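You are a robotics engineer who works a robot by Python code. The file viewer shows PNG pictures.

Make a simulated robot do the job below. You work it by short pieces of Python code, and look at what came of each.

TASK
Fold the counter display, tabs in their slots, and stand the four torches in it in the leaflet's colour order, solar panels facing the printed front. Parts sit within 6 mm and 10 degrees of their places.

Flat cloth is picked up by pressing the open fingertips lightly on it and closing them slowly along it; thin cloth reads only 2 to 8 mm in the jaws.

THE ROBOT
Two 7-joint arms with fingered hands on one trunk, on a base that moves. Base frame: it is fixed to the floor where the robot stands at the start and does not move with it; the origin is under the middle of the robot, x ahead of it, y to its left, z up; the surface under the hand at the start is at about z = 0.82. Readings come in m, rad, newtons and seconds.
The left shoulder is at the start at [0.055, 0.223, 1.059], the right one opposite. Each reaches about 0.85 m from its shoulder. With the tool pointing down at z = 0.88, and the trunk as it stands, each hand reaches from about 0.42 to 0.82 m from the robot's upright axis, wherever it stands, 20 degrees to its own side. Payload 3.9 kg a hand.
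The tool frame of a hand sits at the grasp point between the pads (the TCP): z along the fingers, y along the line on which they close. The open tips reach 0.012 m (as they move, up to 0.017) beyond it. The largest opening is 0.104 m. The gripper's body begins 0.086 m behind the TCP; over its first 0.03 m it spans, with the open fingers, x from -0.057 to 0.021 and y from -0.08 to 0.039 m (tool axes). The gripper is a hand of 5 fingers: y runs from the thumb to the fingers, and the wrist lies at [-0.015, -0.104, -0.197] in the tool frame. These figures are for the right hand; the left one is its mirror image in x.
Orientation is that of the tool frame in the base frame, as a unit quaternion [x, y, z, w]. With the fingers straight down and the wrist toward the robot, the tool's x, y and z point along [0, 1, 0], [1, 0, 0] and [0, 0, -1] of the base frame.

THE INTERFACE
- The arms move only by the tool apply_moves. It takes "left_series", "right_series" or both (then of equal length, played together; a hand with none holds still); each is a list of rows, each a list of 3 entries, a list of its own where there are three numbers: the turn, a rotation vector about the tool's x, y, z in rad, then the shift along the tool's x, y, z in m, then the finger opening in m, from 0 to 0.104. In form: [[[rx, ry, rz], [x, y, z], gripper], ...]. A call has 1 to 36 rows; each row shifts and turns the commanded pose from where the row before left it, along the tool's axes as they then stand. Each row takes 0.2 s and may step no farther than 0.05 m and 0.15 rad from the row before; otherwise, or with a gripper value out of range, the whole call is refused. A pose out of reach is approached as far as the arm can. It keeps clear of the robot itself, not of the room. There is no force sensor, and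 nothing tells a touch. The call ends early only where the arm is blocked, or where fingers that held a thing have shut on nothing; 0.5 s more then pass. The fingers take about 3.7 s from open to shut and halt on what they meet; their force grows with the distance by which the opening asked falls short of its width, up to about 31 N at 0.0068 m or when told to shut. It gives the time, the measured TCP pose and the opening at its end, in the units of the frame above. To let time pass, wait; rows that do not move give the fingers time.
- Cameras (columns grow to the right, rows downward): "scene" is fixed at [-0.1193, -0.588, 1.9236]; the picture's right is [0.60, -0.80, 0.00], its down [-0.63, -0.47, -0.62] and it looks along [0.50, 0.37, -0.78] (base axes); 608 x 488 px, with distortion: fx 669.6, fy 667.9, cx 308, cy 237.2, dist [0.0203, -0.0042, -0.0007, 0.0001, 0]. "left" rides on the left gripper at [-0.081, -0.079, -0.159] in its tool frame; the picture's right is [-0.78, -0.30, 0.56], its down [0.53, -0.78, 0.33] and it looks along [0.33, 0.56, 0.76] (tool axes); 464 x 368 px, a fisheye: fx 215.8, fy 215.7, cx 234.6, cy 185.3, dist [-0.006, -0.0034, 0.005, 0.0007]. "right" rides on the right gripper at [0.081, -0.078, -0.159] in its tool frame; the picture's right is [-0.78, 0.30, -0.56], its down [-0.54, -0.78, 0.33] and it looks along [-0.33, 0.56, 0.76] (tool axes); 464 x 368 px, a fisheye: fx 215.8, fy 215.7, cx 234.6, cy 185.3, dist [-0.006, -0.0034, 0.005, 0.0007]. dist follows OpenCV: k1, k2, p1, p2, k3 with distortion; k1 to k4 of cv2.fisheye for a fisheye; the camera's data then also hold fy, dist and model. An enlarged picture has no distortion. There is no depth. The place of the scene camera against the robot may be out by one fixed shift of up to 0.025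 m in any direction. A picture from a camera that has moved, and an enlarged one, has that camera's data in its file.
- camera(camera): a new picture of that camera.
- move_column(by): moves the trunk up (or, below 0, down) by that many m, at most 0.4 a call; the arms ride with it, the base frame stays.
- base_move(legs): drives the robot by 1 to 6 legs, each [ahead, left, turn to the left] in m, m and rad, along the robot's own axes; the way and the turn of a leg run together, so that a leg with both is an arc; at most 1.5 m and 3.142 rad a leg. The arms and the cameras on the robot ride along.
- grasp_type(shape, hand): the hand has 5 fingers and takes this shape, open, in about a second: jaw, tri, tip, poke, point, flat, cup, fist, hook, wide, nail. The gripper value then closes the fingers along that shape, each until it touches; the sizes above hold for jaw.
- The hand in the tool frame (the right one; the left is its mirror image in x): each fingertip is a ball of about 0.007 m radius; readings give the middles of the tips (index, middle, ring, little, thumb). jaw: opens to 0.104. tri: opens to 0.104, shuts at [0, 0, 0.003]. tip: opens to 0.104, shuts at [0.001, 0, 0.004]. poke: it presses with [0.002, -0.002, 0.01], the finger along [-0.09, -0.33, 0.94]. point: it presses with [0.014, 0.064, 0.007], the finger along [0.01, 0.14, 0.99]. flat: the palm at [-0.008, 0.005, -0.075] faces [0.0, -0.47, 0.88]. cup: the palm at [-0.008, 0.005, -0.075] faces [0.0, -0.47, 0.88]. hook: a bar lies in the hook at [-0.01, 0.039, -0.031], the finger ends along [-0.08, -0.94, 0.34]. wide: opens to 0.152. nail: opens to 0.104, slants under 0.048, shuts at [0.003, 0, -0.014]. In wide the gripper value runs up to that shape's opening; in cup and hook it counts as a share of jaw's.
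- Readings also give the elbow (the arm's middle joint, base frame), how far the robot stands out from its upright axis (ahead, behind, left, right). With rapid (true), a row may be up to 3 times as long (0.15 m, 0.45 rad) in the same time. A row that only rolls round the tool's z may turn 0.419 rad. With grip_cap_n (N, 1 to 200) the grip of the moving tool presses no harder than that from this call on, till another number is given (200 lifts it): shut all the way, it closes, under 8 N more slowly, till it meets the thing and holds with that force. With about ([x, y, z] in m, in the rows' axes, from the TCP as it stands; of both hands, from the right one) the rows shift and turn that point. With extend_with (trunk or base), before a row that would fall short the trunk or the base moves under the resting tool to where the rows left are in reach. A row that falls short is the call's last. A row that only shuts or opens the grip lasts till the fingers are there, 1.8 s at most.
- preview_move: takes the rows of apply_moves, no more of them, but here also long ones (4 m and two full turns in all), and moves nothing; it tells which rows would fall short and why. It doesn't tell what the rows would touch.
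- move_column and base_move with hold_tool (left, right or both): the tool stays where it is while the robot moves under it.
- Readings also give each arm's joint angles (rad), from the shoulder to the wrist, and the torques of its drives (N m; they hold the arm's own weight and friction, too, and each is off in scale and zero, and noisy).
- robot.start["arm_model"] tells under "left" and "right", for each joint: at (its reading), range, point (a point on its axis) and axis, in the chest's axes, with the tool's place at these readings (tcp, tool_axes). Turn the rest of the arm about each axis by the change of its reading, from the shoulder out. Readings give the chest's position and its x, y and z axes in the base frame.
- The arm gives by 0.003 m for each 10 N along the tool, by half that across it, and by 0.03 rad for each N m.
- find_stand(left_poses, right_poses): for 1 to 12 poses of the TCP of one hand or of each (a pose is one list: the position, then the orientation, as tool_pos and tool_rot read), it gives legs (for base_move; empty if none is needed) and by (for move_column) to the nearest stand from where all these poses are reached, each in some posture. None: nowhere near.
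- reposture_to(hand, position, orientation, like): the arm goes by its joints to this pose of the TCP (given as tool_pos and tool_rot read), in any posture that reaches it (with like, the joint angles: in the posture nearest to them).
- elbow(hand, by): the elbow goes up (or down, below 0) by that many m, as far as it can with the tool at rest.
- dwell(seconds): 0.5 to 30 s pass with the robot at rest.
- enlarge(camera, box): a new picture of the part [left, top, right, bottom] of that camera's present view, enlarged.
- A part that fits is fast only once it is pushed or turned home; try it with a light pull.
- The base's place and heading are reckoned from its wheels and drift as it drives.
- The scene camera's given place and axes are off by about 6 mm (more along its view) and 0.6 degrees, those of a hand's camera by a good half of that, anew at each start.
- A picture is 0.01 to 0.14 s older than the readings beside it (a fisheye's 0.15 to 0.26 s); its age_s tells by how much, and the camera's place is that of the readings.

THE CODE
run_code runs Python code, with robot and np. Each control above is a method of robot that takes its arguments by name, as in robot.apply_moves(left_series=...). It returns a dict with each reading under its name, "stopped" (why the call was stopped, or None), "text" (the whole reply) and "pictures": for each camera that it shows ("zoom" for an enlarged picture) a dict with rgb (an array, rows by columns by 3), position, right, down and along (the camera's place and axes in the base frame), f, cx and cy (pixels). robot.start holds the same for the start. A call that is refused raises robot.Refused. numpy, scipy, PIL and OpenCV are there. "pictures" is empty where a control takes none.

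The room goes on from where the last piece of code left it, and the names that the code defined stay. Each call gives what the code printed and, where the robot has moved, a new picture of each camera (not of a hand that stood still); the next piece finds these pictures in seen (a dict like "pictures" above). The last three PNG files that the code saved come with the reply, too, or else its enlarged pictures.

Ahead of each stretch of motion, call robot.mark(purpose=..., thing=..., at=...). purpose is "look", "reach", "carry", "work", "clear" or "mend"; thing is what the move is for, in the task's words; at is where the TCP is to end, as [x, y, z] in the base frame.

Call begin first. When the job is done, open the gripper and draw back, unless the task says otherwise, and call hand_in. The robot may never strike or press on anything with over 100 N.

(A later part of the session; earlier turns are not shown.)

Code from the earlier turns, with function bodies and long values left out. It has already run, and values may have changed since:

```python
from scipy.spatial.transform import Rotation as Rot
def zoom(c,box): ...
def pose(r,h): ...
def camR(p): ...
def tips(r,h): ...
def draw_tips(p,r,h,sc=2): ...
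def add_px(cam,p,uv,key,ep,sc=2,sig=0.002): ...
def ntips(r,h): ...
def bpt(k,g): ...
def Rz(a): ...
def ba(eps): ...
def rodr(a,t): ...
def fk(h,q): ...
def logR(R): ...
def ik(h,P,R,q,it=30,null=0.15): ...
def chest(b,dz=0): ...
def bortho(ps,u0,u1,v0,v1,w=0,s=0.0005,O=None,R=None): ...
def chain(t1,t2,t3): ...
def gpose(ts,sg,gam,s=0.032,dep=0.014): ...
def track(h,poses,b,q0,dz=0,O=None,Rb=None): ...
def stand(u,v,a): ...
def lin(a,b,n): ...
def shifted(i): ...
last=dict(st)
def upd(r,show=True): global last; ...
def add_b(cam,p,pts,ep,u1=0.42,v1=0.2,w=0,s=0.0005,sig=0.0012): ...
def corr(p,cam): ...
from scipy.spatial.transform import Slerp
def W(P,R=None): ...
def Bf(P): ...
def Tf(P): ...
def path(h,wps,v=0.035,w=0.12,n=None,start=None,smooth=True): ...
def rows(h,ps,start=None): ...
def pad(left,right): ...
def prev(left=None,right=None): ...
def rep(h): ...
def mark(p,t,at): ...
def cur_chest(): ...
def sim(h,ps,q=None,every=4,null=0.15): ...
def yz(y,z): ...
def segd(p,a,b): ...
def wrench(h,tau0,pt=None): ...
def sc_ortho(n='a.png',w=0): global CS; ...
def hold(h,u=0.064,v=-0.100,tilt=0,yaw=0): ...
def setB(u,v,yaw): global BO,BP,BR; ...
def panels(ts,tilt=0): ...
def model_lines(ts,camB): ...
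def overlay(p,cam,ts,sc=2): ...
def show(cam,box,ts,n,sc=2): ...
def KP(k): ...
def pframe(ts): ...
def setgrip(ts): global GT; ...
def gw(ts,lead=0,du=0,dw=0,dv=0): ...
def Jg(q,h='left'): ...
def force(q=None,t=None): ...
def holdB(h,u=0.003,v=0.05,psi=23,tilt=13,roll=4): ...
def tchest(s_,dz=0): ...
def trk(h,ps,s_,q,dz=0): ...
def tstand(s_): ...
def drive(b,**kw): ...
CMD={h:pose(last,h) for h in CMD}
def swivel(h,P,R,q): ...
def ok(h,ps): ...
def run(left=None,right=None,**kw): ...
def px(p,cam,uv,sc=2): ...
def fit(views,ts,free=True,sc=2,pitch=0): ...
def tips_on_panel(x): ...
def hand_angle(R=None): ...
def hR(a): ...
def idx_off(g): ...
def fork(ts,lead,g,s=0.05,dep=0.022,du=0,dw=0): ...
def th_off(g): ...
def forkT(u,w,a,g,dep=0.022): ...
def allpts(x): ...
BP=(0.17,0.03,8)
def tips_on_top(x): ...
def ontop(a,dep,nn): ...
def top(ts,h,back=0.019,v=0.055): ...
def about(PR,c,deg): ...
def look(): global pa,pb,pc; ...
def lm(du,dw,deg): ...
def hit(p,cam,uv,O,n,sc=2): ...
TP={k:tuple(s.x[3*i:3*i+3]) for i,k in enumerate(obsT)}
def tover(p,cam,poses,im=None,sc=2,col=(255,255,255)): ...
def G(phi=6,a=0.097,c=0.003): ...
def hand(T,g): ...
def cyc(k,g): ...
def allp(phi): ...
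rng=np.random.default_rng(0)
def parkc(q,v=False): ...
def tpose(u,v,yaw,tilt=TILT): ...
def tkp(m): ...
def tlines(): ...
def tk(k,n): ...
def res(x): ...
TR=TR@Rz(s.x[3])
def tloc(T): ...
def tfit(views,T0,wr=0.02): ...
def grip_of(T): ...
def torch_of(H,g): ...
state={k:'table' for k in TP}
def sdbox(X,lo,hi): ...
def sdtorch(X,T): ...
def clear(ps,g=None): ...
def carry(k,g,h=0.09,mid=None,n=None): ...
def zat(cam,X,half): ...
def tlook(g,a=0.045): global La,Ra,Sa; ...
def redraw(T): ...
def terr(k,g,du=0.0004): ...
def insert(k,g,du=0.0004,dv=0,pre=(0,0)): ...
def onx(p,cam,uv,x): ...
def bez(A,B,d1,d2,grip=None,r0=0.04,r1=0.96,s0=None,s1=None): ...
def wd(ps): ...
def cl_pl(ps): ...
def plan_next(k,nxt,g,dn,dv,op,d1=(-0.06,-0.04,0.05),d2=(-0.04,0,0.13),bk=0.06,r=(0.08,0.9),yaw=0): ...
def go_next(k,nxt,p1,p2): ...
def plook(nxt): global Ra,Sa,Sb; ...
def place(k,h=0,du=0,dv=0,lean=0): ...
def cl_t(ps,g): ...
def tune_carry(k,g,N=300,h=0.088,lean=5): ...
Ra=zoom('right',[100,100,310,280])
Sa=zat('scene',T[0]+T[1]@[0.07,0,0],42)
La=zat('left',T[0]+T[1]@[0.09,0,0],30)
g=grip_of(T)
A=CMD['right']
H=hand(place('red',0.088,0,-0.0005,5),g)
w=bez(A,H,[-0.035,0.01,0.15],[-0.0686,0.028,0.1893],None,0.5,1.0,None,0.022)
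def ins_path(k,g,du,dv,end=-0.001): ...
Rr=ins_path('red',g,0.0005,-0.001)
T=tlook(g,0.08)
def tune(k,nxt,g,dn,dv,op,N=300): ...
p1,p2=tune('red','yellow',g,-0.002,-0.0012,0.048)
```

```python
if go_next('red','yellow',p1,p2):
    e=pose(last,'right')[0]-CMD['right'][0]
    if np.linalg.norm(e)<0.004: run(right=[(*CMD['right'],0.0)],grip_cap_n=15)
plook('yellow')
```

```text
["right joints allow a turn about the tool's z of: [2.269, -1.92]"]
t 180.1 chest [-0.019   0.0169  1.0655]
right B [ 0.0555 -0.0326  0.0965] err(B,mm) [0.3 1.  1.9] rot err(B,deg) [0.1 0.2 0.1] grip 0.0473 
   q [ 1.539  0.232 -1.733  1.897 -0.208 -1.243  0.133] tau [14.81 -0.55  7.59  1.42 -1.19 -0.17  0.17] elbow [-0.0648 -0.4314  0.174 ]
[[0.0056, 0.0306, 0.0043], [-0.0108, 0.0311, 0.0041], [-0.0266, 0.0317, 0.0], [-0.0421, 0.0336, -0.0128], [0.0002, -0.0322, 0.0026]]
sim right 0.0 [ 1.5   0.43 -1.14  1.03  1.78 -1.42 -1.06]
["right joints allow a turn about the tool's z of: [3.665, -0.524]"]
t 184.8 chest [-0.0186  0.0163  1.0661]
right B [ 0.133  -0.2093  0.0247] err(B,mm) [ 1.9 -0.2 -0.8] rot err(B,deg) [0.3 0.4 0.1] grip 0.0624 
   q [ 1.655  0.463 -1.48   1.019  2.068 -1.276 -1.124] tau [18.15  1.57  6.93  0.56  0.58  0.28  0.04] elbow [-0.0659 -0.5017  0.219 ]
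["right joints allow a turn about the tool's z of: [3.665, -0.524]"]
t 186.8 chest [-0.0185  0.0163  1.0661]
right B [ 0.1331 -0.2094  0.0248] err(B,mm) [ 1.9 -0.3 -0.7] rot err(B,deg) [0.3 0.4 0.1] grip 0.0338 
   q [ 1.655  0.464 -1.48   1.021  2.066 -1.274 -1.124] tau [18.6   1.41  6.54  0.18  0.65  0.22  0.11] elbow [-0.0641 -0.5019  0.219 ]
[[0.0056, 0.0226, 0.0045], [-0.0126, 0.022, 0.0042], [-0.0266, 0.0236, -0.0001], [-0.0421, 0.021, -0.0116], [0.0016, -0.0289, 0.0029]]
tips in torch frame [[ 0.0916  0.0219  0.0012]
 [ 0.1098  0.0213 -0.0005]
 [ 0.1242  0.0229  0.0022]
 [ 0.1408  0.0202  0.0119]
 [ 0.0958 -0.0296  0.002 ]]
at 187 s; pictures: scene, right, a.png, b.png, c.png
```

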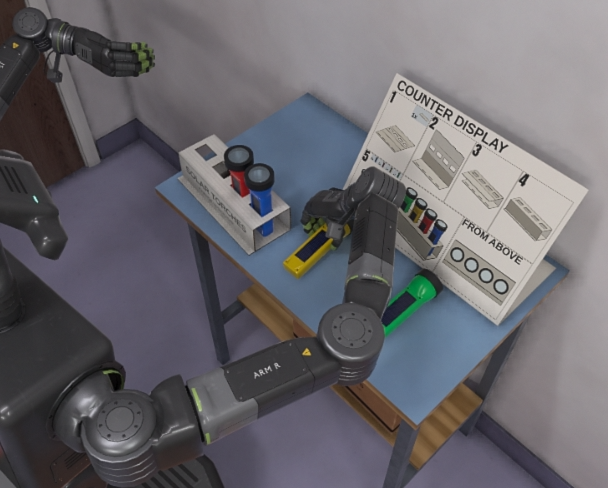

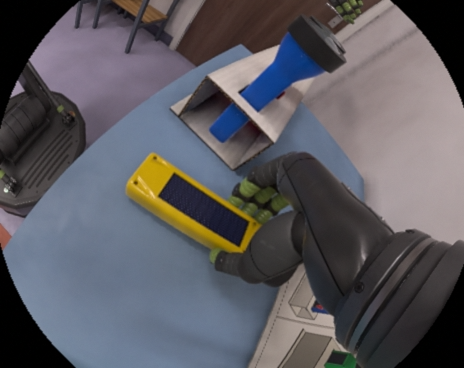

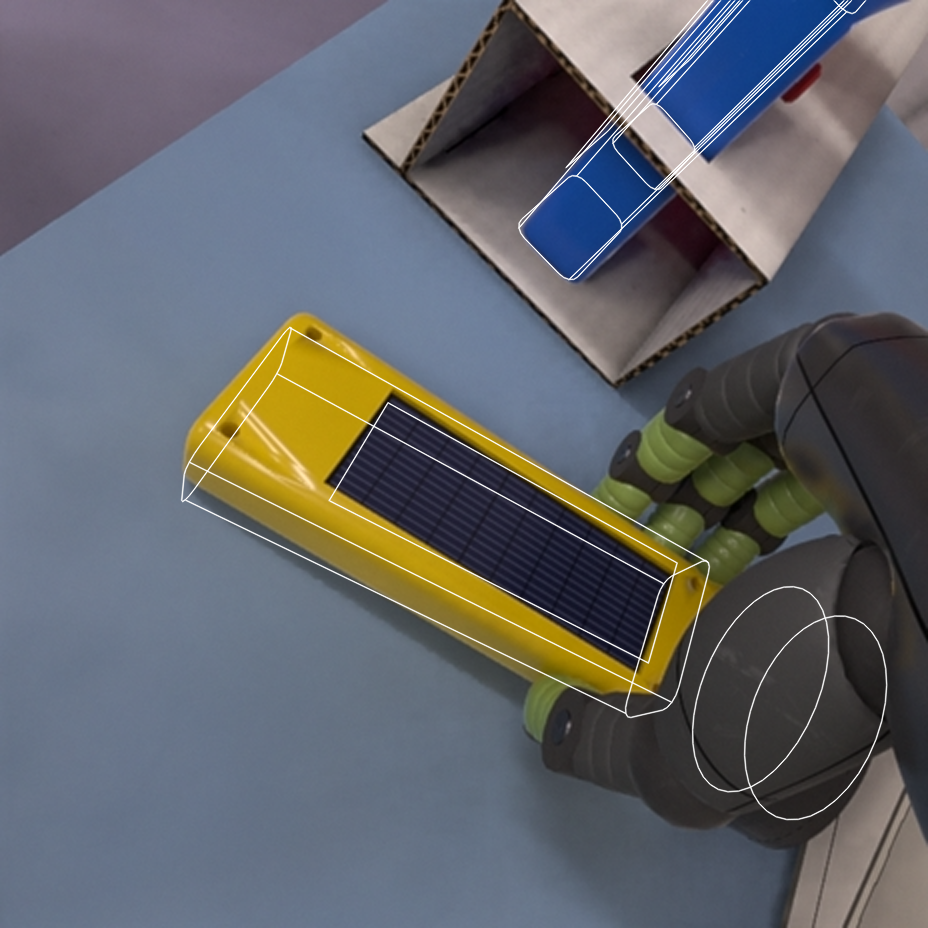

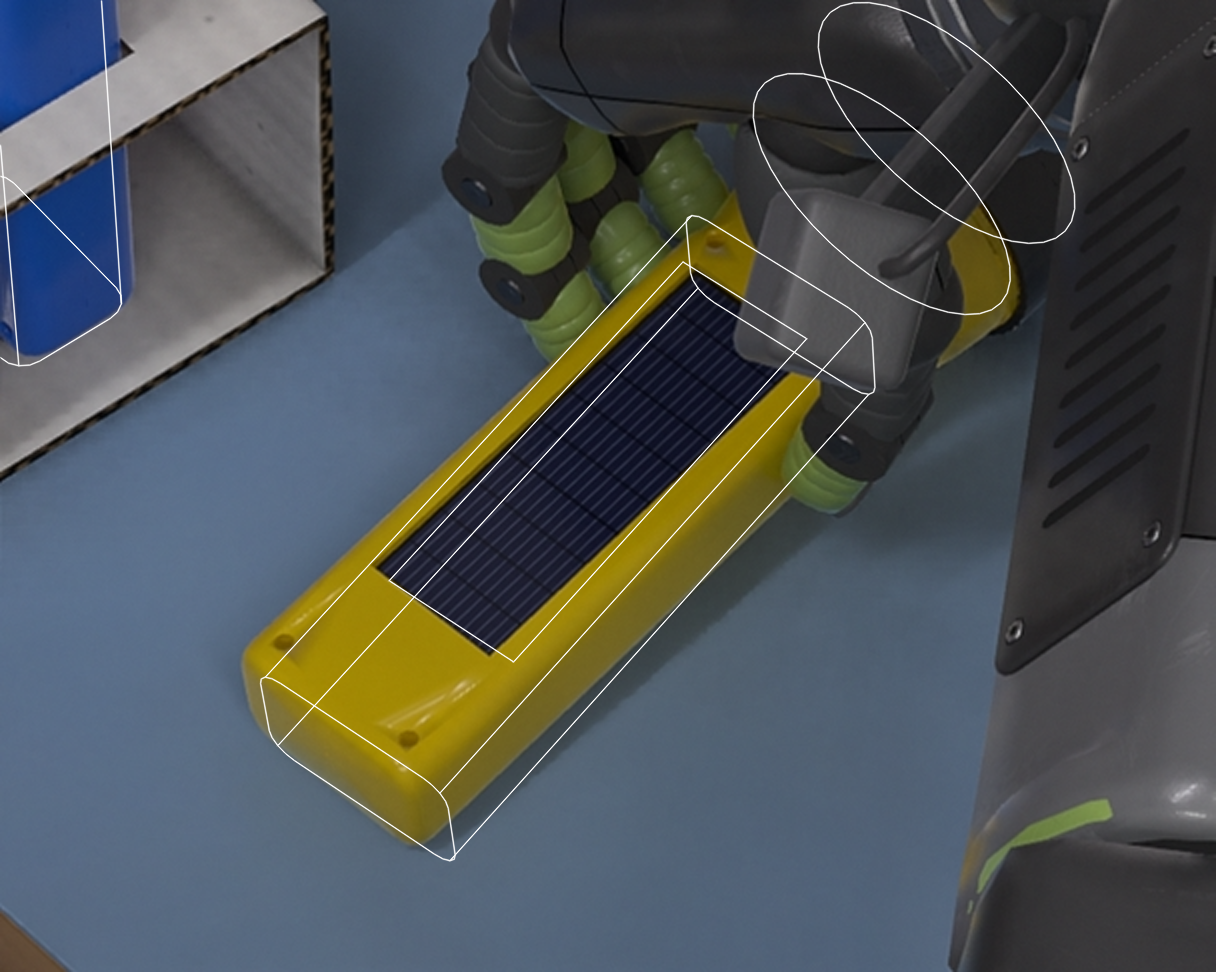

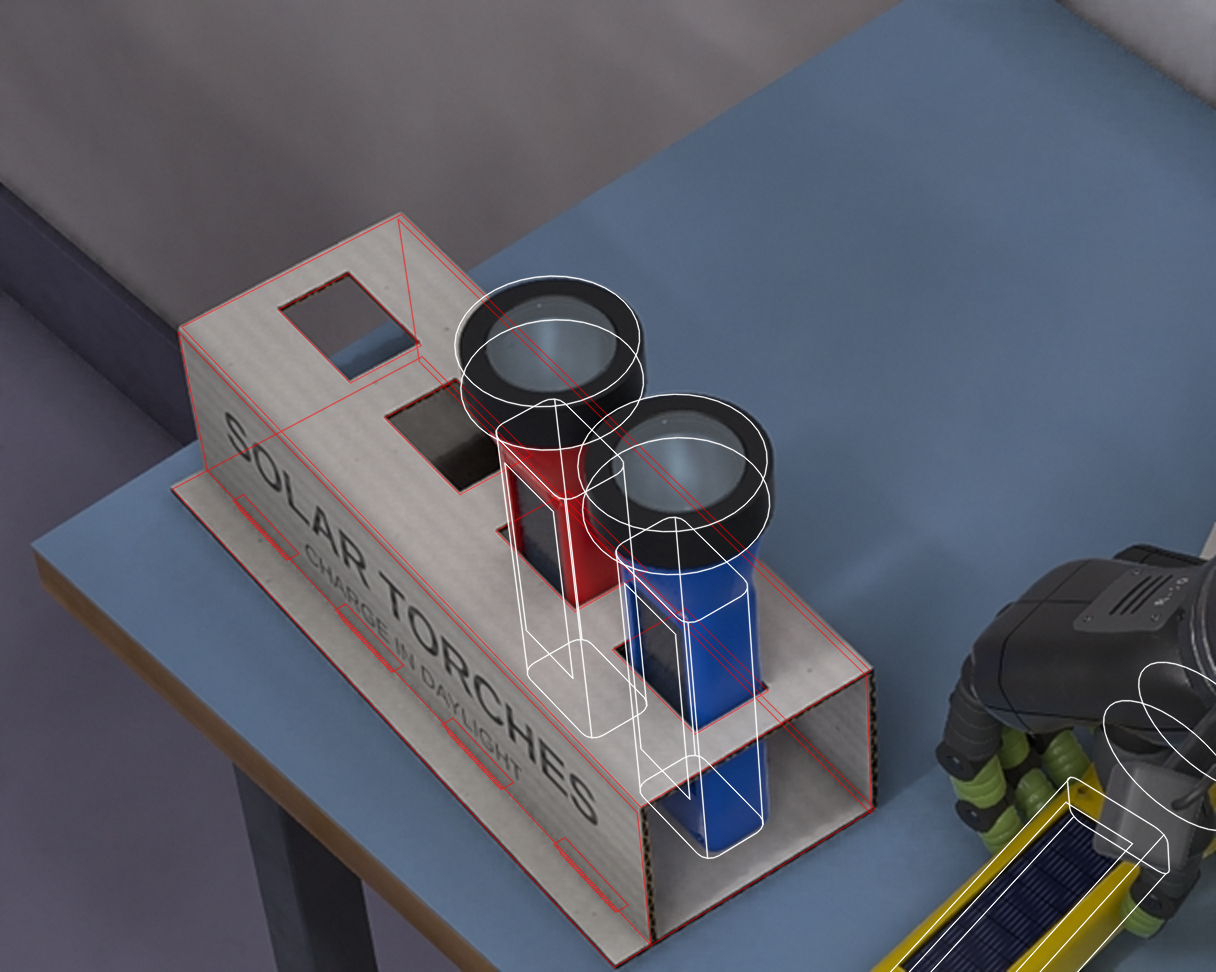

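```python
T1=tfit([(Ra,'right',{'pTL':(393,390),'pTR':(325,483),'pHL':(671,573),'pHR':(637,671)})],tpose(*TP['yellow']),wr=0.05)
T=tfit([(Ra,'right',{'pTL':(393,390),'pTR':(325,483),'pHL':(671,573),'pHR':(637,671)}),(Sa,'scene',{'pTL':(376,568),'pTR':(490,657),'pHL':(693,273)})],tpose(*TP['yellow']))
print(grip_of(T1),grip_of(T));state['yellow']='hand'
T=((T[0]+T1[0])/2,Slerp([0,1],Rot.from_matrix([T[1],T1[1]]))(0.5).as_matrix());g=grip_of(T)
def tune_carry(k,g,N=250,h=0.088,lean=5):
    A=CMD['right'];H=hand(place(k,h,0.0003,-0.001,lean),g);best=None;up=TR.T@place(k,h,0,0,lean)[1][:,0]
    for i in range(N):
        d1=[rng.uniform(-0.06,-0.01),0,rng.uniform(0.1,0.35)];d2=up*rng.uniform(0.05,0.2)+[rng.uniform(-0.08,0.0),rng.uniform(-0.01,0.05),0];r0=rng.uniform(0.1,0.6);r1=rng.uniform(0.93,1)
        w=bez(A,H,d1,d2,None,r0,r1,0.025,0.025);ps=path('right',w,w=0.12,start=A);cc=cl_t(w,g);c=min(cc[:,:2].min()-0.004,cc[:,2].min());a=wd(ps).min()
        sc=min(a-0.3,0)+min(c-0.016,0)-0.0005*len(ps)
        if best is None or sc>best[0]:best=(sc,a,c,len(ps),d1,d2,r0,r1,ps)
    print(best[:8]);return best[8]
Rr=tune_carry('yellow',g);clear(Rr,g);sim('right',Rr,null=0.0,every=3)
```

```text
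tfit [-1.95 -2.95  0.59 -0.67  1.93 -3.64] rms 0.11
tfit [-1.84 -2.68  0.33 -0.48  1.27 -4.  ] rms 0.16
(array([0.0994, 0.0021, 0.0043]), array([[-0.9949, -0.0643, -0.0774],
       [-0.0654,  0.9978,  0.0115],
       [ 0.0765,  0.0165, -0.9969]])) (array([0.0993, 0.0019, 0.0046]), array([[-0.9936, -0.0704, -0.0888],
       [-0.0713,  0.9974,  0.0072],
       [ 0.0881,  0.0135, -0.996 ]]))
(-0.011, np.float64(0.45105850984377494), np.float64(0.016139103886461934), 22, [-0.0118140433138414, 0, 0.3492651467652308], array([-0.0775,  0.0464,  0.1612]), 0.28812536535566147, 0.9990049868854741)
0 [ 0.085 -0.212  0.036] {'hand': [('box', 20), ('table', 28), ('blue', 47)], 'torch': [('table', 11), ('leaf', 30), ('box', 58)]}
1 [ 0.084 -0.211  0.06 ] {'hand': [('box', 25), ('blue', 46), ('table', 52)], 'torch': [('table', 35), ('leaf', 38), ('box', 57)]}
2 [ 0.083 -0.209  0.084] {'hand': [('box', 31), ('blue', 43), ('table', 76)], 'torch': [('leaf', 46), ('box', 55), ('table', 59)]}
3 [ 0.08  -0.205  0.114] {'hand': [('blue', 35), ('box', 43), ('leaf', 88)], 'torch': [('box', 57), ('leaf', 57), ('blue', 71)]}
4 [ 0.075 -0.196  0.151] {'hand': [('blue', 25), ('box', 72), ('red', 84)], 'torch': [('blue', 55), ('leaf', 72), ('box', 76)]}
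5 [ 0.069 -0.183  0.187] {'hand': [('blue', 23), ('red', 82), ('box', 106)], 'torch': [('blue', 42), ('leaf', 88), ('box', 101)]}
6 [ 0.062 -0.166  0.221] {'hand': [('blue', 43), ('red', 77), ('leaf', 136)], 'torch': [('blue', 40), ('red', 95), ('leaf', 104)]}
7 [ 0.053 -0.143  0.25 ] {'hand': [('blue', 71), ('red', 82), ('leaf', 153)], 'torch': [('blue', 60), ('red', 91), ('leaf', 121)]}
8 [ 0.043 -0.116  0.275] {'hand': [('blue', 94), ('red', 95), ('leaf', 171)], 'torch': [('blue', 77), ('red', 92), ('leaf', 138)]}
9 [ 0.035 -0.091  0.289] {'hand': [('red', 106), ('blue', 107), ('leaf', 186)], 'torch': [('blue', 85), ('red', 93), ('leaf', 151)]}
10 [ 0.028 -0.068  0.297] {'hand': [('red', 112), ('blue', 116), ('leaf', 198)], 'torch': [('blue', 86), ('red', 90), ('leaf', 162)]}
11 [ 0.022 -0.048  0.3  ] {'hand': [('red', 113), ('blue', 125), ('leaf', 208)], 'torch': [('blue', 84), ('red', 84), ('box', 166)]}
12 [ 0.017 -0.03   0.301] {'hand': [('red', 114), ('blue', 128), ('box', 210)], 'torch': [('red', 78), ('blue', 81), ('box', 158)]}
13 [ 0.013 -0.013  0.298] {'hand': [('red', 113), ('blue', 128), ('box', 206)], 'torch': [('red', 67), ('blue', 78), ('box', 147)]}
14 [0.01  0.003 0.293] {'hand': [('red', 111), ('blue', 127), ('box', 200)], 'torch': [('red', 56), ('blue', 76), ('box', 135)]}
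15 [0.009 0.017 0.285] {'hand': [('red', 109), ('blue', 124), ('box', 192)], 'torch': [('red', 43), ('blue', 76), ('box', 121)]}
16 [0.009 0.03  0.274] {'hand': [('red', 105), ('blue', 120), ('box', 181)], 'torch': [('red', 32), ('blue', 78), ('box', 106)]}
17 [0.01  0.041 0.26 ] {'hand': [('red', 94), ('blue', 114), ('box', 167)], 'torch': [('red', 26), ('blue', 83), ('box', 89)]}
18 [0.014 0.048 0.241] {'hand': [('red', 78), ('blue', 105), ('box', 149)], 'torch': [('red', 24), ('box', 69), ('blue', 87)]}
19 [0.021 0.051 0.218] {'hand': [('red', 56), ('blue', 93), ('box', 126)], 'torch': [('red', 24), ('box', 47), ('blue', 90)]}
20 [0.03  0.049 0.196] {'hand': [('red', 35), ('blue', 78), ('box', 105)], 'torch': [('red', 25), ('box', 25), ('blue', 91)]}
21 [0.035 0.046 0.187] {'hand': [('red', 25), ('blue', 71), ('box', 95)], 'torch': [('box', 16), ('red', 23), ('blue', 89)]}
0 [ 1.67  0.47 -1.48  1.04  2.07 -1.28 -1.1 ] 0.0 elbow [-0.14 -0.49  0.22] wrist [ 0.11 -0.31  0.23]
3 [ 1.8   0.46 -1.45  1.04  2.1  -1.38 -1.02] 0.0 elbow [-0.14 -0.48  0.26] wrist [ 0.11 -0.31  0.31]
6 [ 1.97  0.34 -1.42  0.94  2.15 -1.5  -0.9 ] 0.0 elbow [-0.14 -0.44  0.32] wrist [ 0.09 -0.27  0.42]
9 [ 2.13  0.25 -1.43  1.09  2.03 -1.35 -0.73] 0.0 elbow [-0.15 -0.42  0.37] wrist [ 0.01 -0.19  0.49]
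12 [ 2.24  0.2  -1.53  1.34  1.76 -1.1  -0.53] 0.0 elbow [-0.16 -0.4   0.4 ] wrist [-0.07 -0.12  0.48]
15 [ 2.33  0.11 -1.69  1.54  1.34 -0.92 -0.19] 0.0 elbow [-0.18 -0.37  0.42] wrist [-0.14 -0.07  0.43]
18 [ 2.31 -0.03 -1.87  1.67  0.75 -0.97  0.23] 0.0 elbow [-0.18 -0.33  0.41] wrist [-0.17 -0.04  0.33]
21 [ 2.17 -0.09 -2.02  1.68  0.37 -1.09  0.41] 0.0 elbow [-0.16 -0.31  0.37] wrist [-0.17 -0.04  0.23]
at 187 s; pictures: none, as the robot has not moved
```

```python
sv_=CMD['right'];CMD['right']=Rr[-1][:2];Ri=ins_path('yellow',g,0.0003,-0.001);CMD['right']=sv_
q=sim('right',Rr+Ri,null=0.0,every=30);prev(right=Rr+Ri)
```

```text
0 [ 1.67  0.47 -1.48  1.04  2.07 -1.28 -1.1 ] 0.0 elbow [-0.14 -0.49  0.22] wrist [ 0.11 -0.31  0.23]
30 [ 1.97 -0.11 -2.13  1.69  0.09 -1.2   0.6 ] 0.0 elbow [-0.14 -0.3   0.31] wrist [-0.17 -0.05  0.14]
31 [ 1.96 -0.11 -2.13  1.68  0.09 -1.2   0.6 ] 0.0 elbow [-0.14 -0.3   0.3 ] wrist [-0.17 -0.05  0.14]
preview 32 every row is in reach
right fingertips at the last pose, as now bent (base frame): [[0.563, 0.148, 0.914], [0.565, 0.147, 0.932], [0.563, 0.15, 0.947], [0.552, 0.152, 0.963], [0.55, 0.098, 0.921]]
at 187 s; pictures: scene
```

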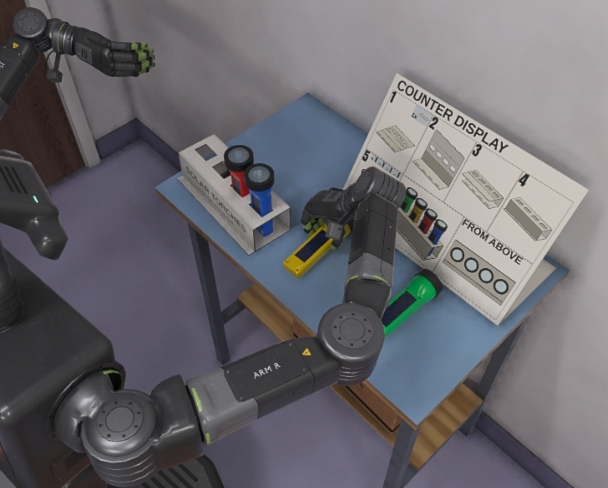

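```python
mark('carry','yellow torch',hand(place('yellow'),g)[0])
run(right=Rr);print(last['right_fingertips']);T=tlook(g)
```

```text
["right joints allow a turn about the tool's z of: [1.92, -1.047]"]
t 191.7 chest [-0.0193  0.0177  1.0663]
right B [0.0563 0.0446 0.1873] err(B,mm) [-0.5  0.3  0.6] rot err(B,deg) [ 0.   0.3 -0. ] grip 0.0338 
   q [ 2.025 -0.035 -1.868  1.681  0.312 -1.147  0.218] tau [15.79  2.77  7.77 -2.79 -1.23 -0.33  0.13] elbow [-0.0865 -0.3434  0.3279]
[[0.0056, 0.0226, 0.0045], [-0.0112, 0.0218, 0.0041], [-0.0279, 0.0236, 0.0002], [-0.0425, 0.0202, -0.0136], [-0.0001, -0.0293, 0.0028]]
tail B [0.0602 0.034  0.0885] rot dev (B,deg) [-4.98  0.33 -0.  ]
at 192 s; pictures: scene, right, a.png, b.png, c.png
```

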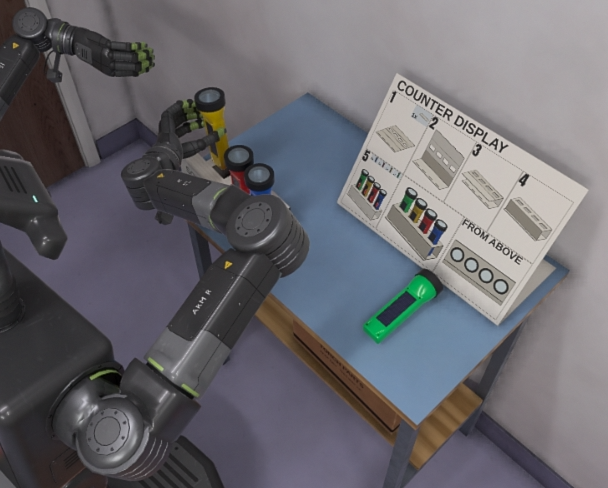

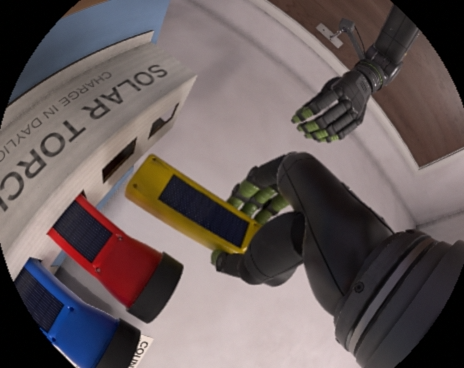

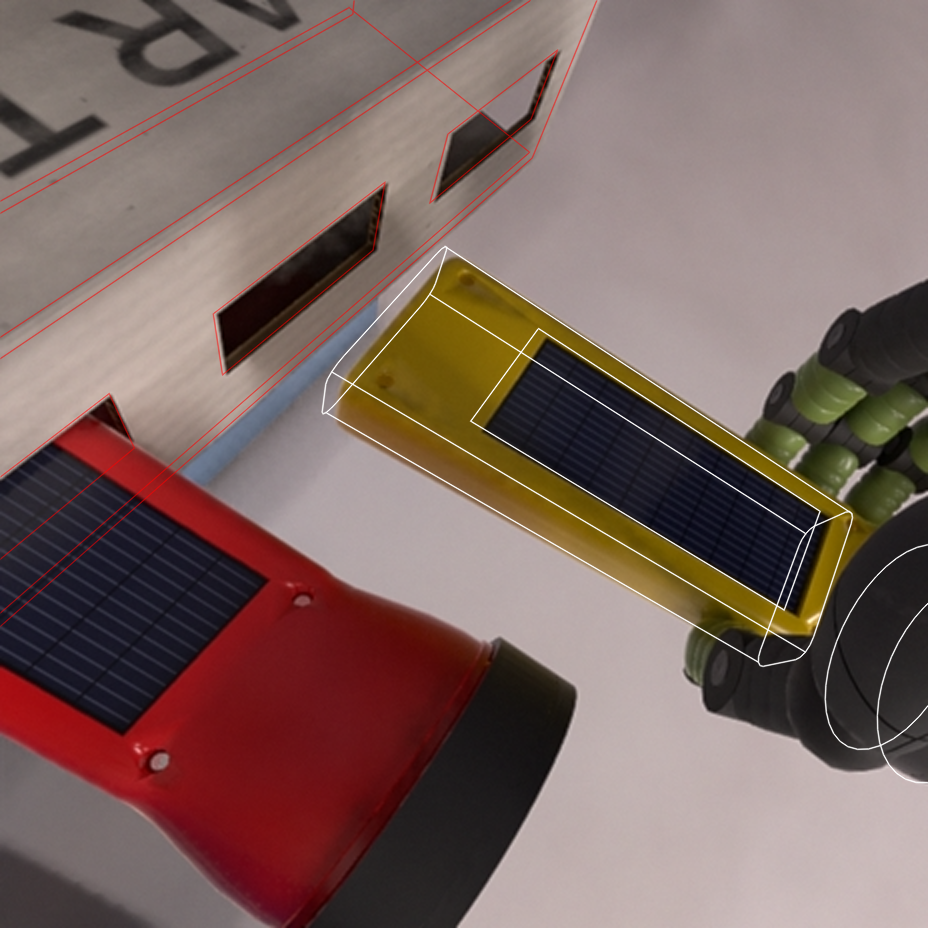

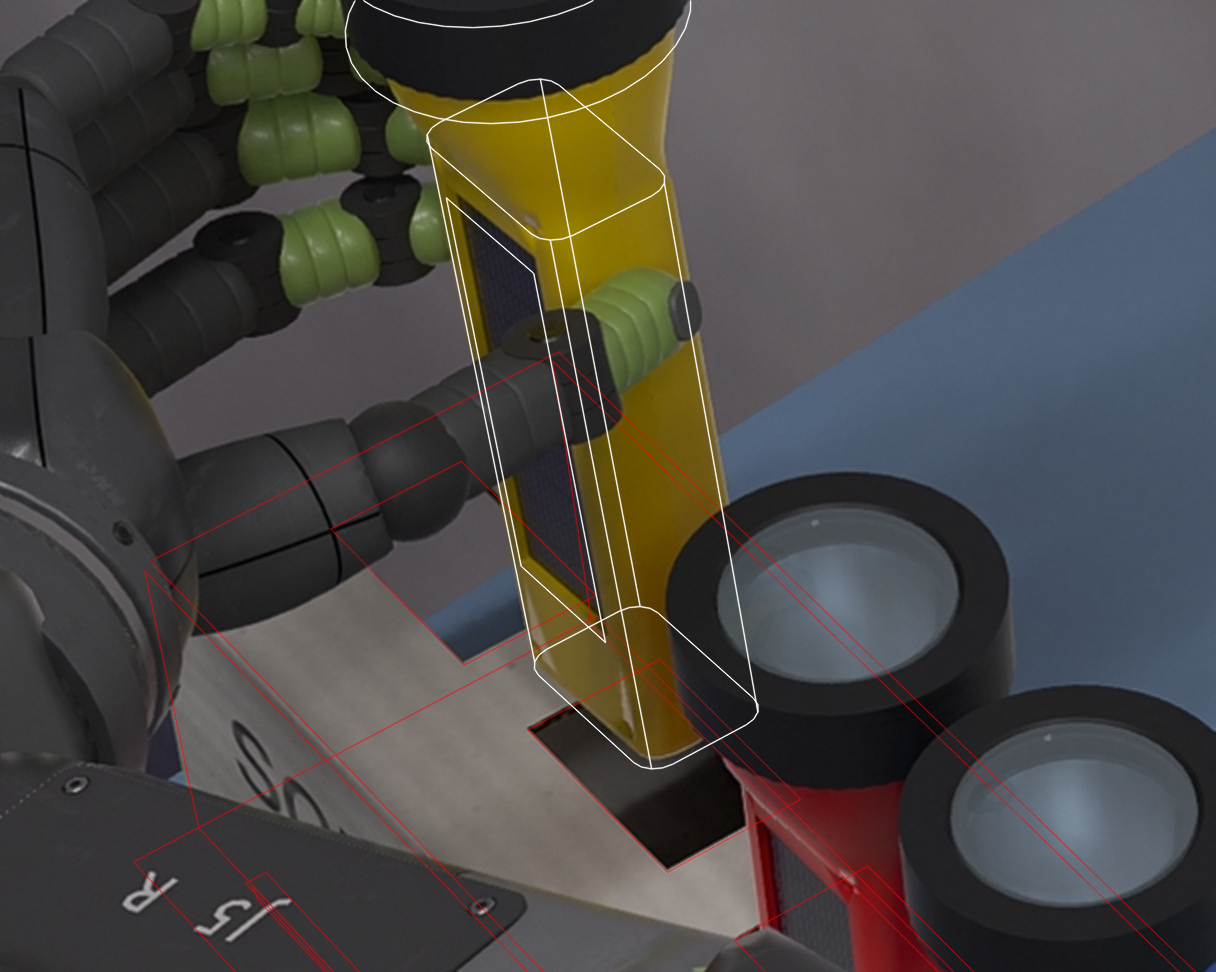

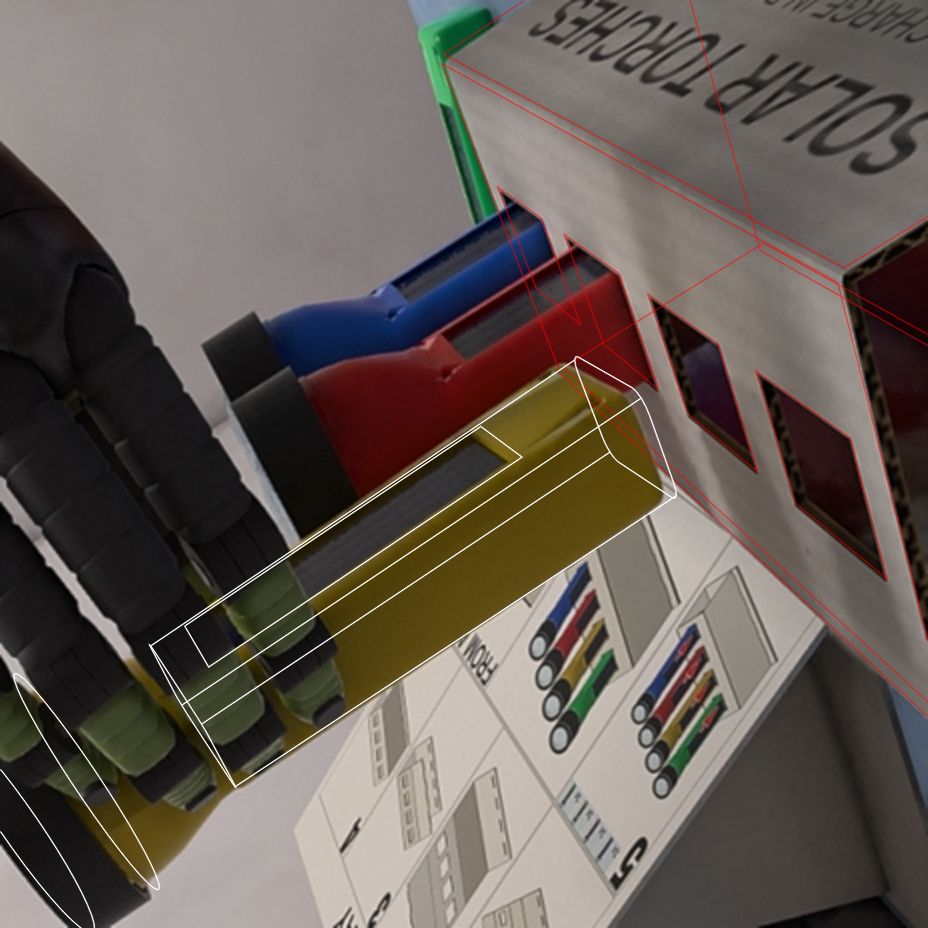

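```python
T=tfit([(Ra,'right',{'pTL':(546,338),'pTR':(483,429),'pHL':(828,517),'pHR':(797,614)}),(La,'left',{'pTL':(509,459),'pTR':(470,433)})],T,wr=0.1)
g=grip_of(T);print(g);redraw(T)
```

```text
tfit [ 2.82  0.03  0.53  0.23 -0.2   0.52] rms 0.3
(array([0.0966, 0.002 , 0.0039]), array([[-0.9945, -0.0582, -0.0866],
       [-0.0589,  0.9982,  0.0062],
       [ 0.0861,  0.0113, -0.9962]]))
tail B [0.06   0.0334 0.0914] rot dev (B,deg) [-5.51  0.14  0.24]
at 192 s; pictures: a.png, b.png, c.png
```

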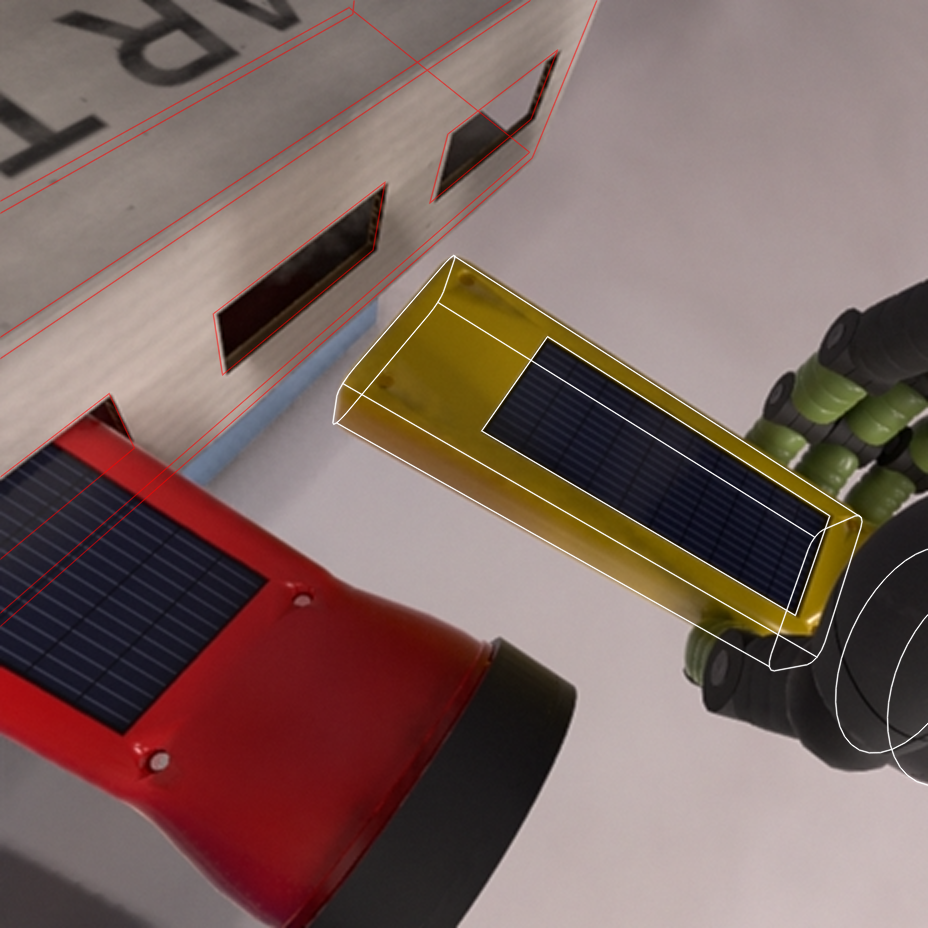

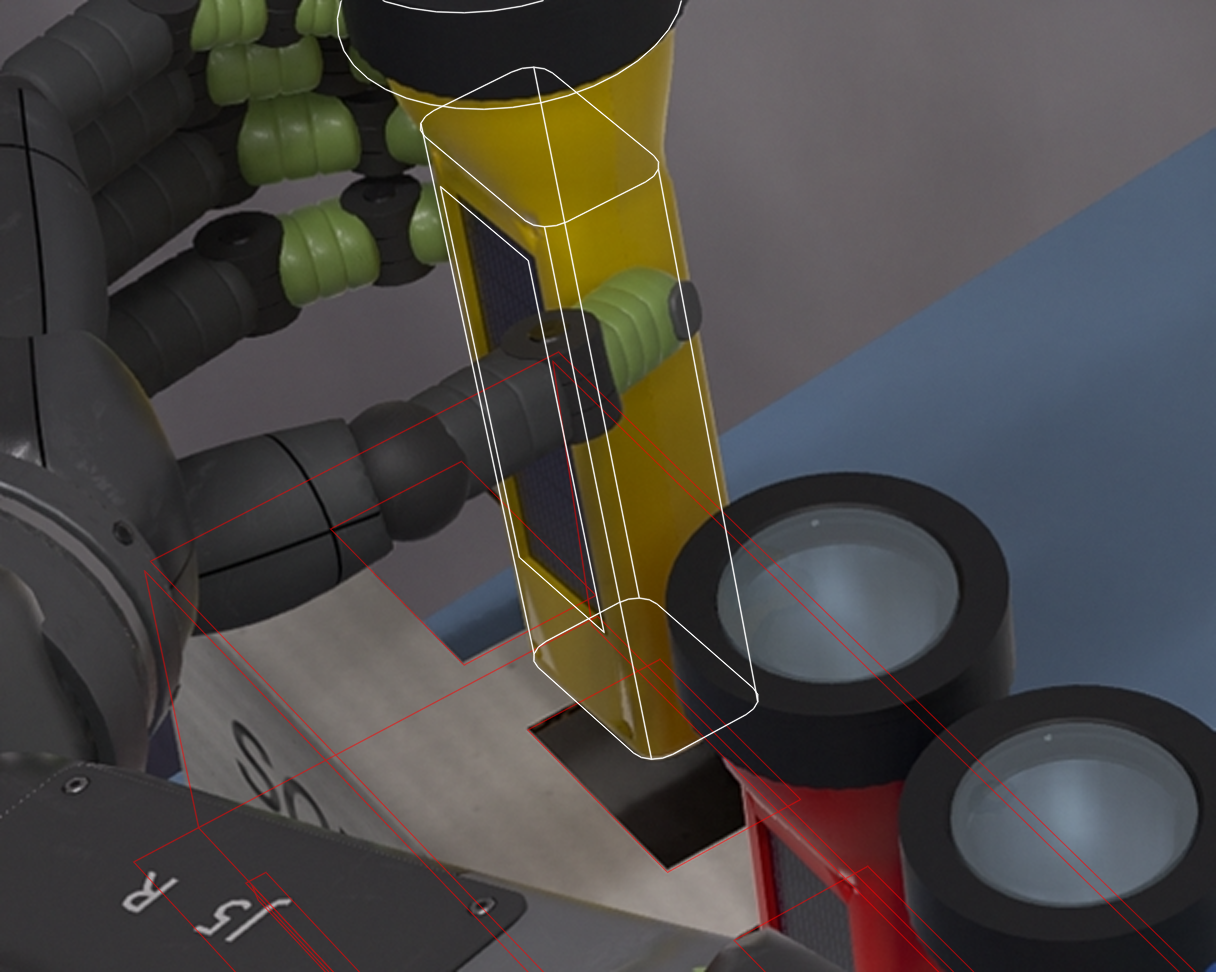

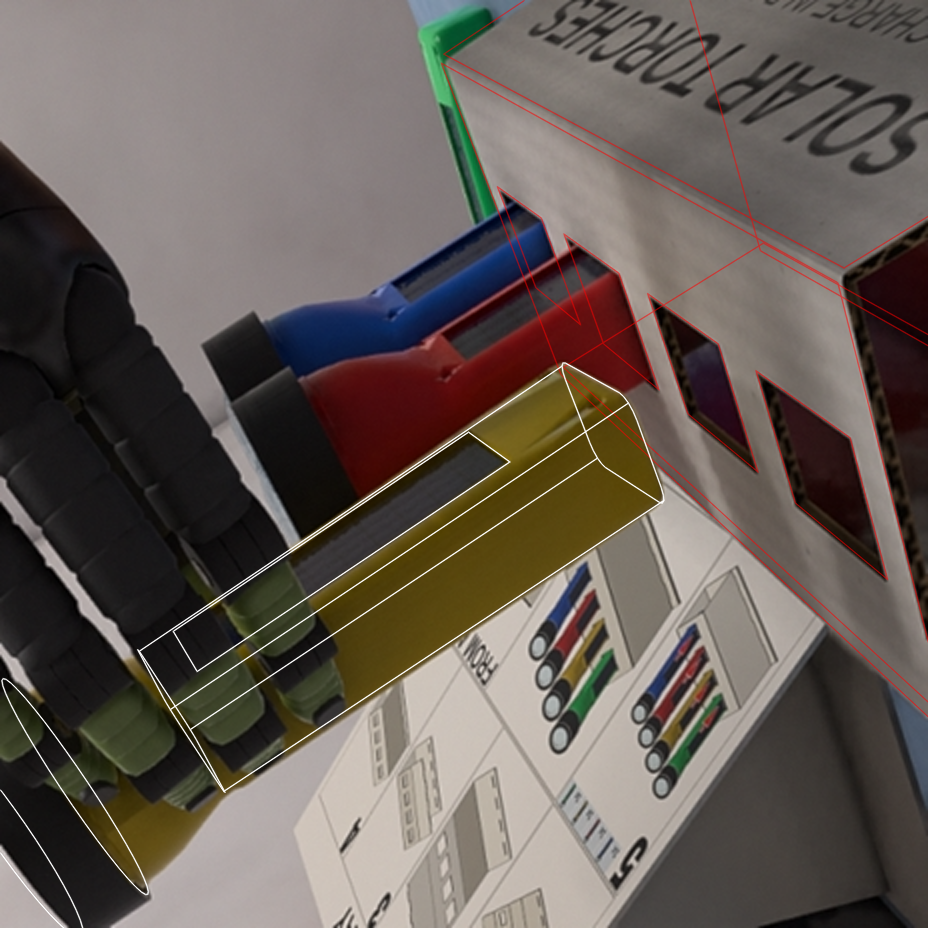

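```python
Rr=ins_path('yellow',g,0.0002,-0.0003);print(len(Rr),(cl_t(Rr,g)*1000).round(0)[:,[0,3]].T)
if ok('right',Rr):run(right=Rr)
print(last['right_fingertips']);T=tlook(g,0.08)
```

```text
10 [[23. 24. 24. 24. 23. 22. 15. 11.  9.  9.]
 [18. 11.  8.  7.  6.  8.  8.  5.  4.  4.]]
sim right 0.0 [ 1.51  0.05 -1.68  1.68 -0.15 -1.19  0.07]
["right joints allow a turn about the tool's z of: [1.745, -1.222]"]
t 194.4 chest [-0.0195  0.0175  1.0666]
right B [0.059  0.0356 0.0976] err(B,mm) [1.7 0.9 2.1] rot err(B,deg) [ 0.1  0.2 -0.1] grip 0.0337 
   q [ 1.716  0.003 -1.878  1.672 -0.047 -1.204  0.298] tau [14.78  0.16  7.33 -0.41 -1.17 -0.23  0.23] elbow [-0.0664 -0.3532  0.2297]
[[0.0044, 0.0226, 0.0038], [-0.0112, 0.0218, 0.0041], [-0.027, 0.0234, 0.0003], [-0.0423, 0.0201, -0.0129], [-0.0001, -0.0293, 0.0028]]
tail B [0.0626 0.0338 0.001 ] rot dev (B,deg) [ 0.13  0.17 -0.06]
at 194 s; pictures: scene, right, a.png, b.png, c.png
```

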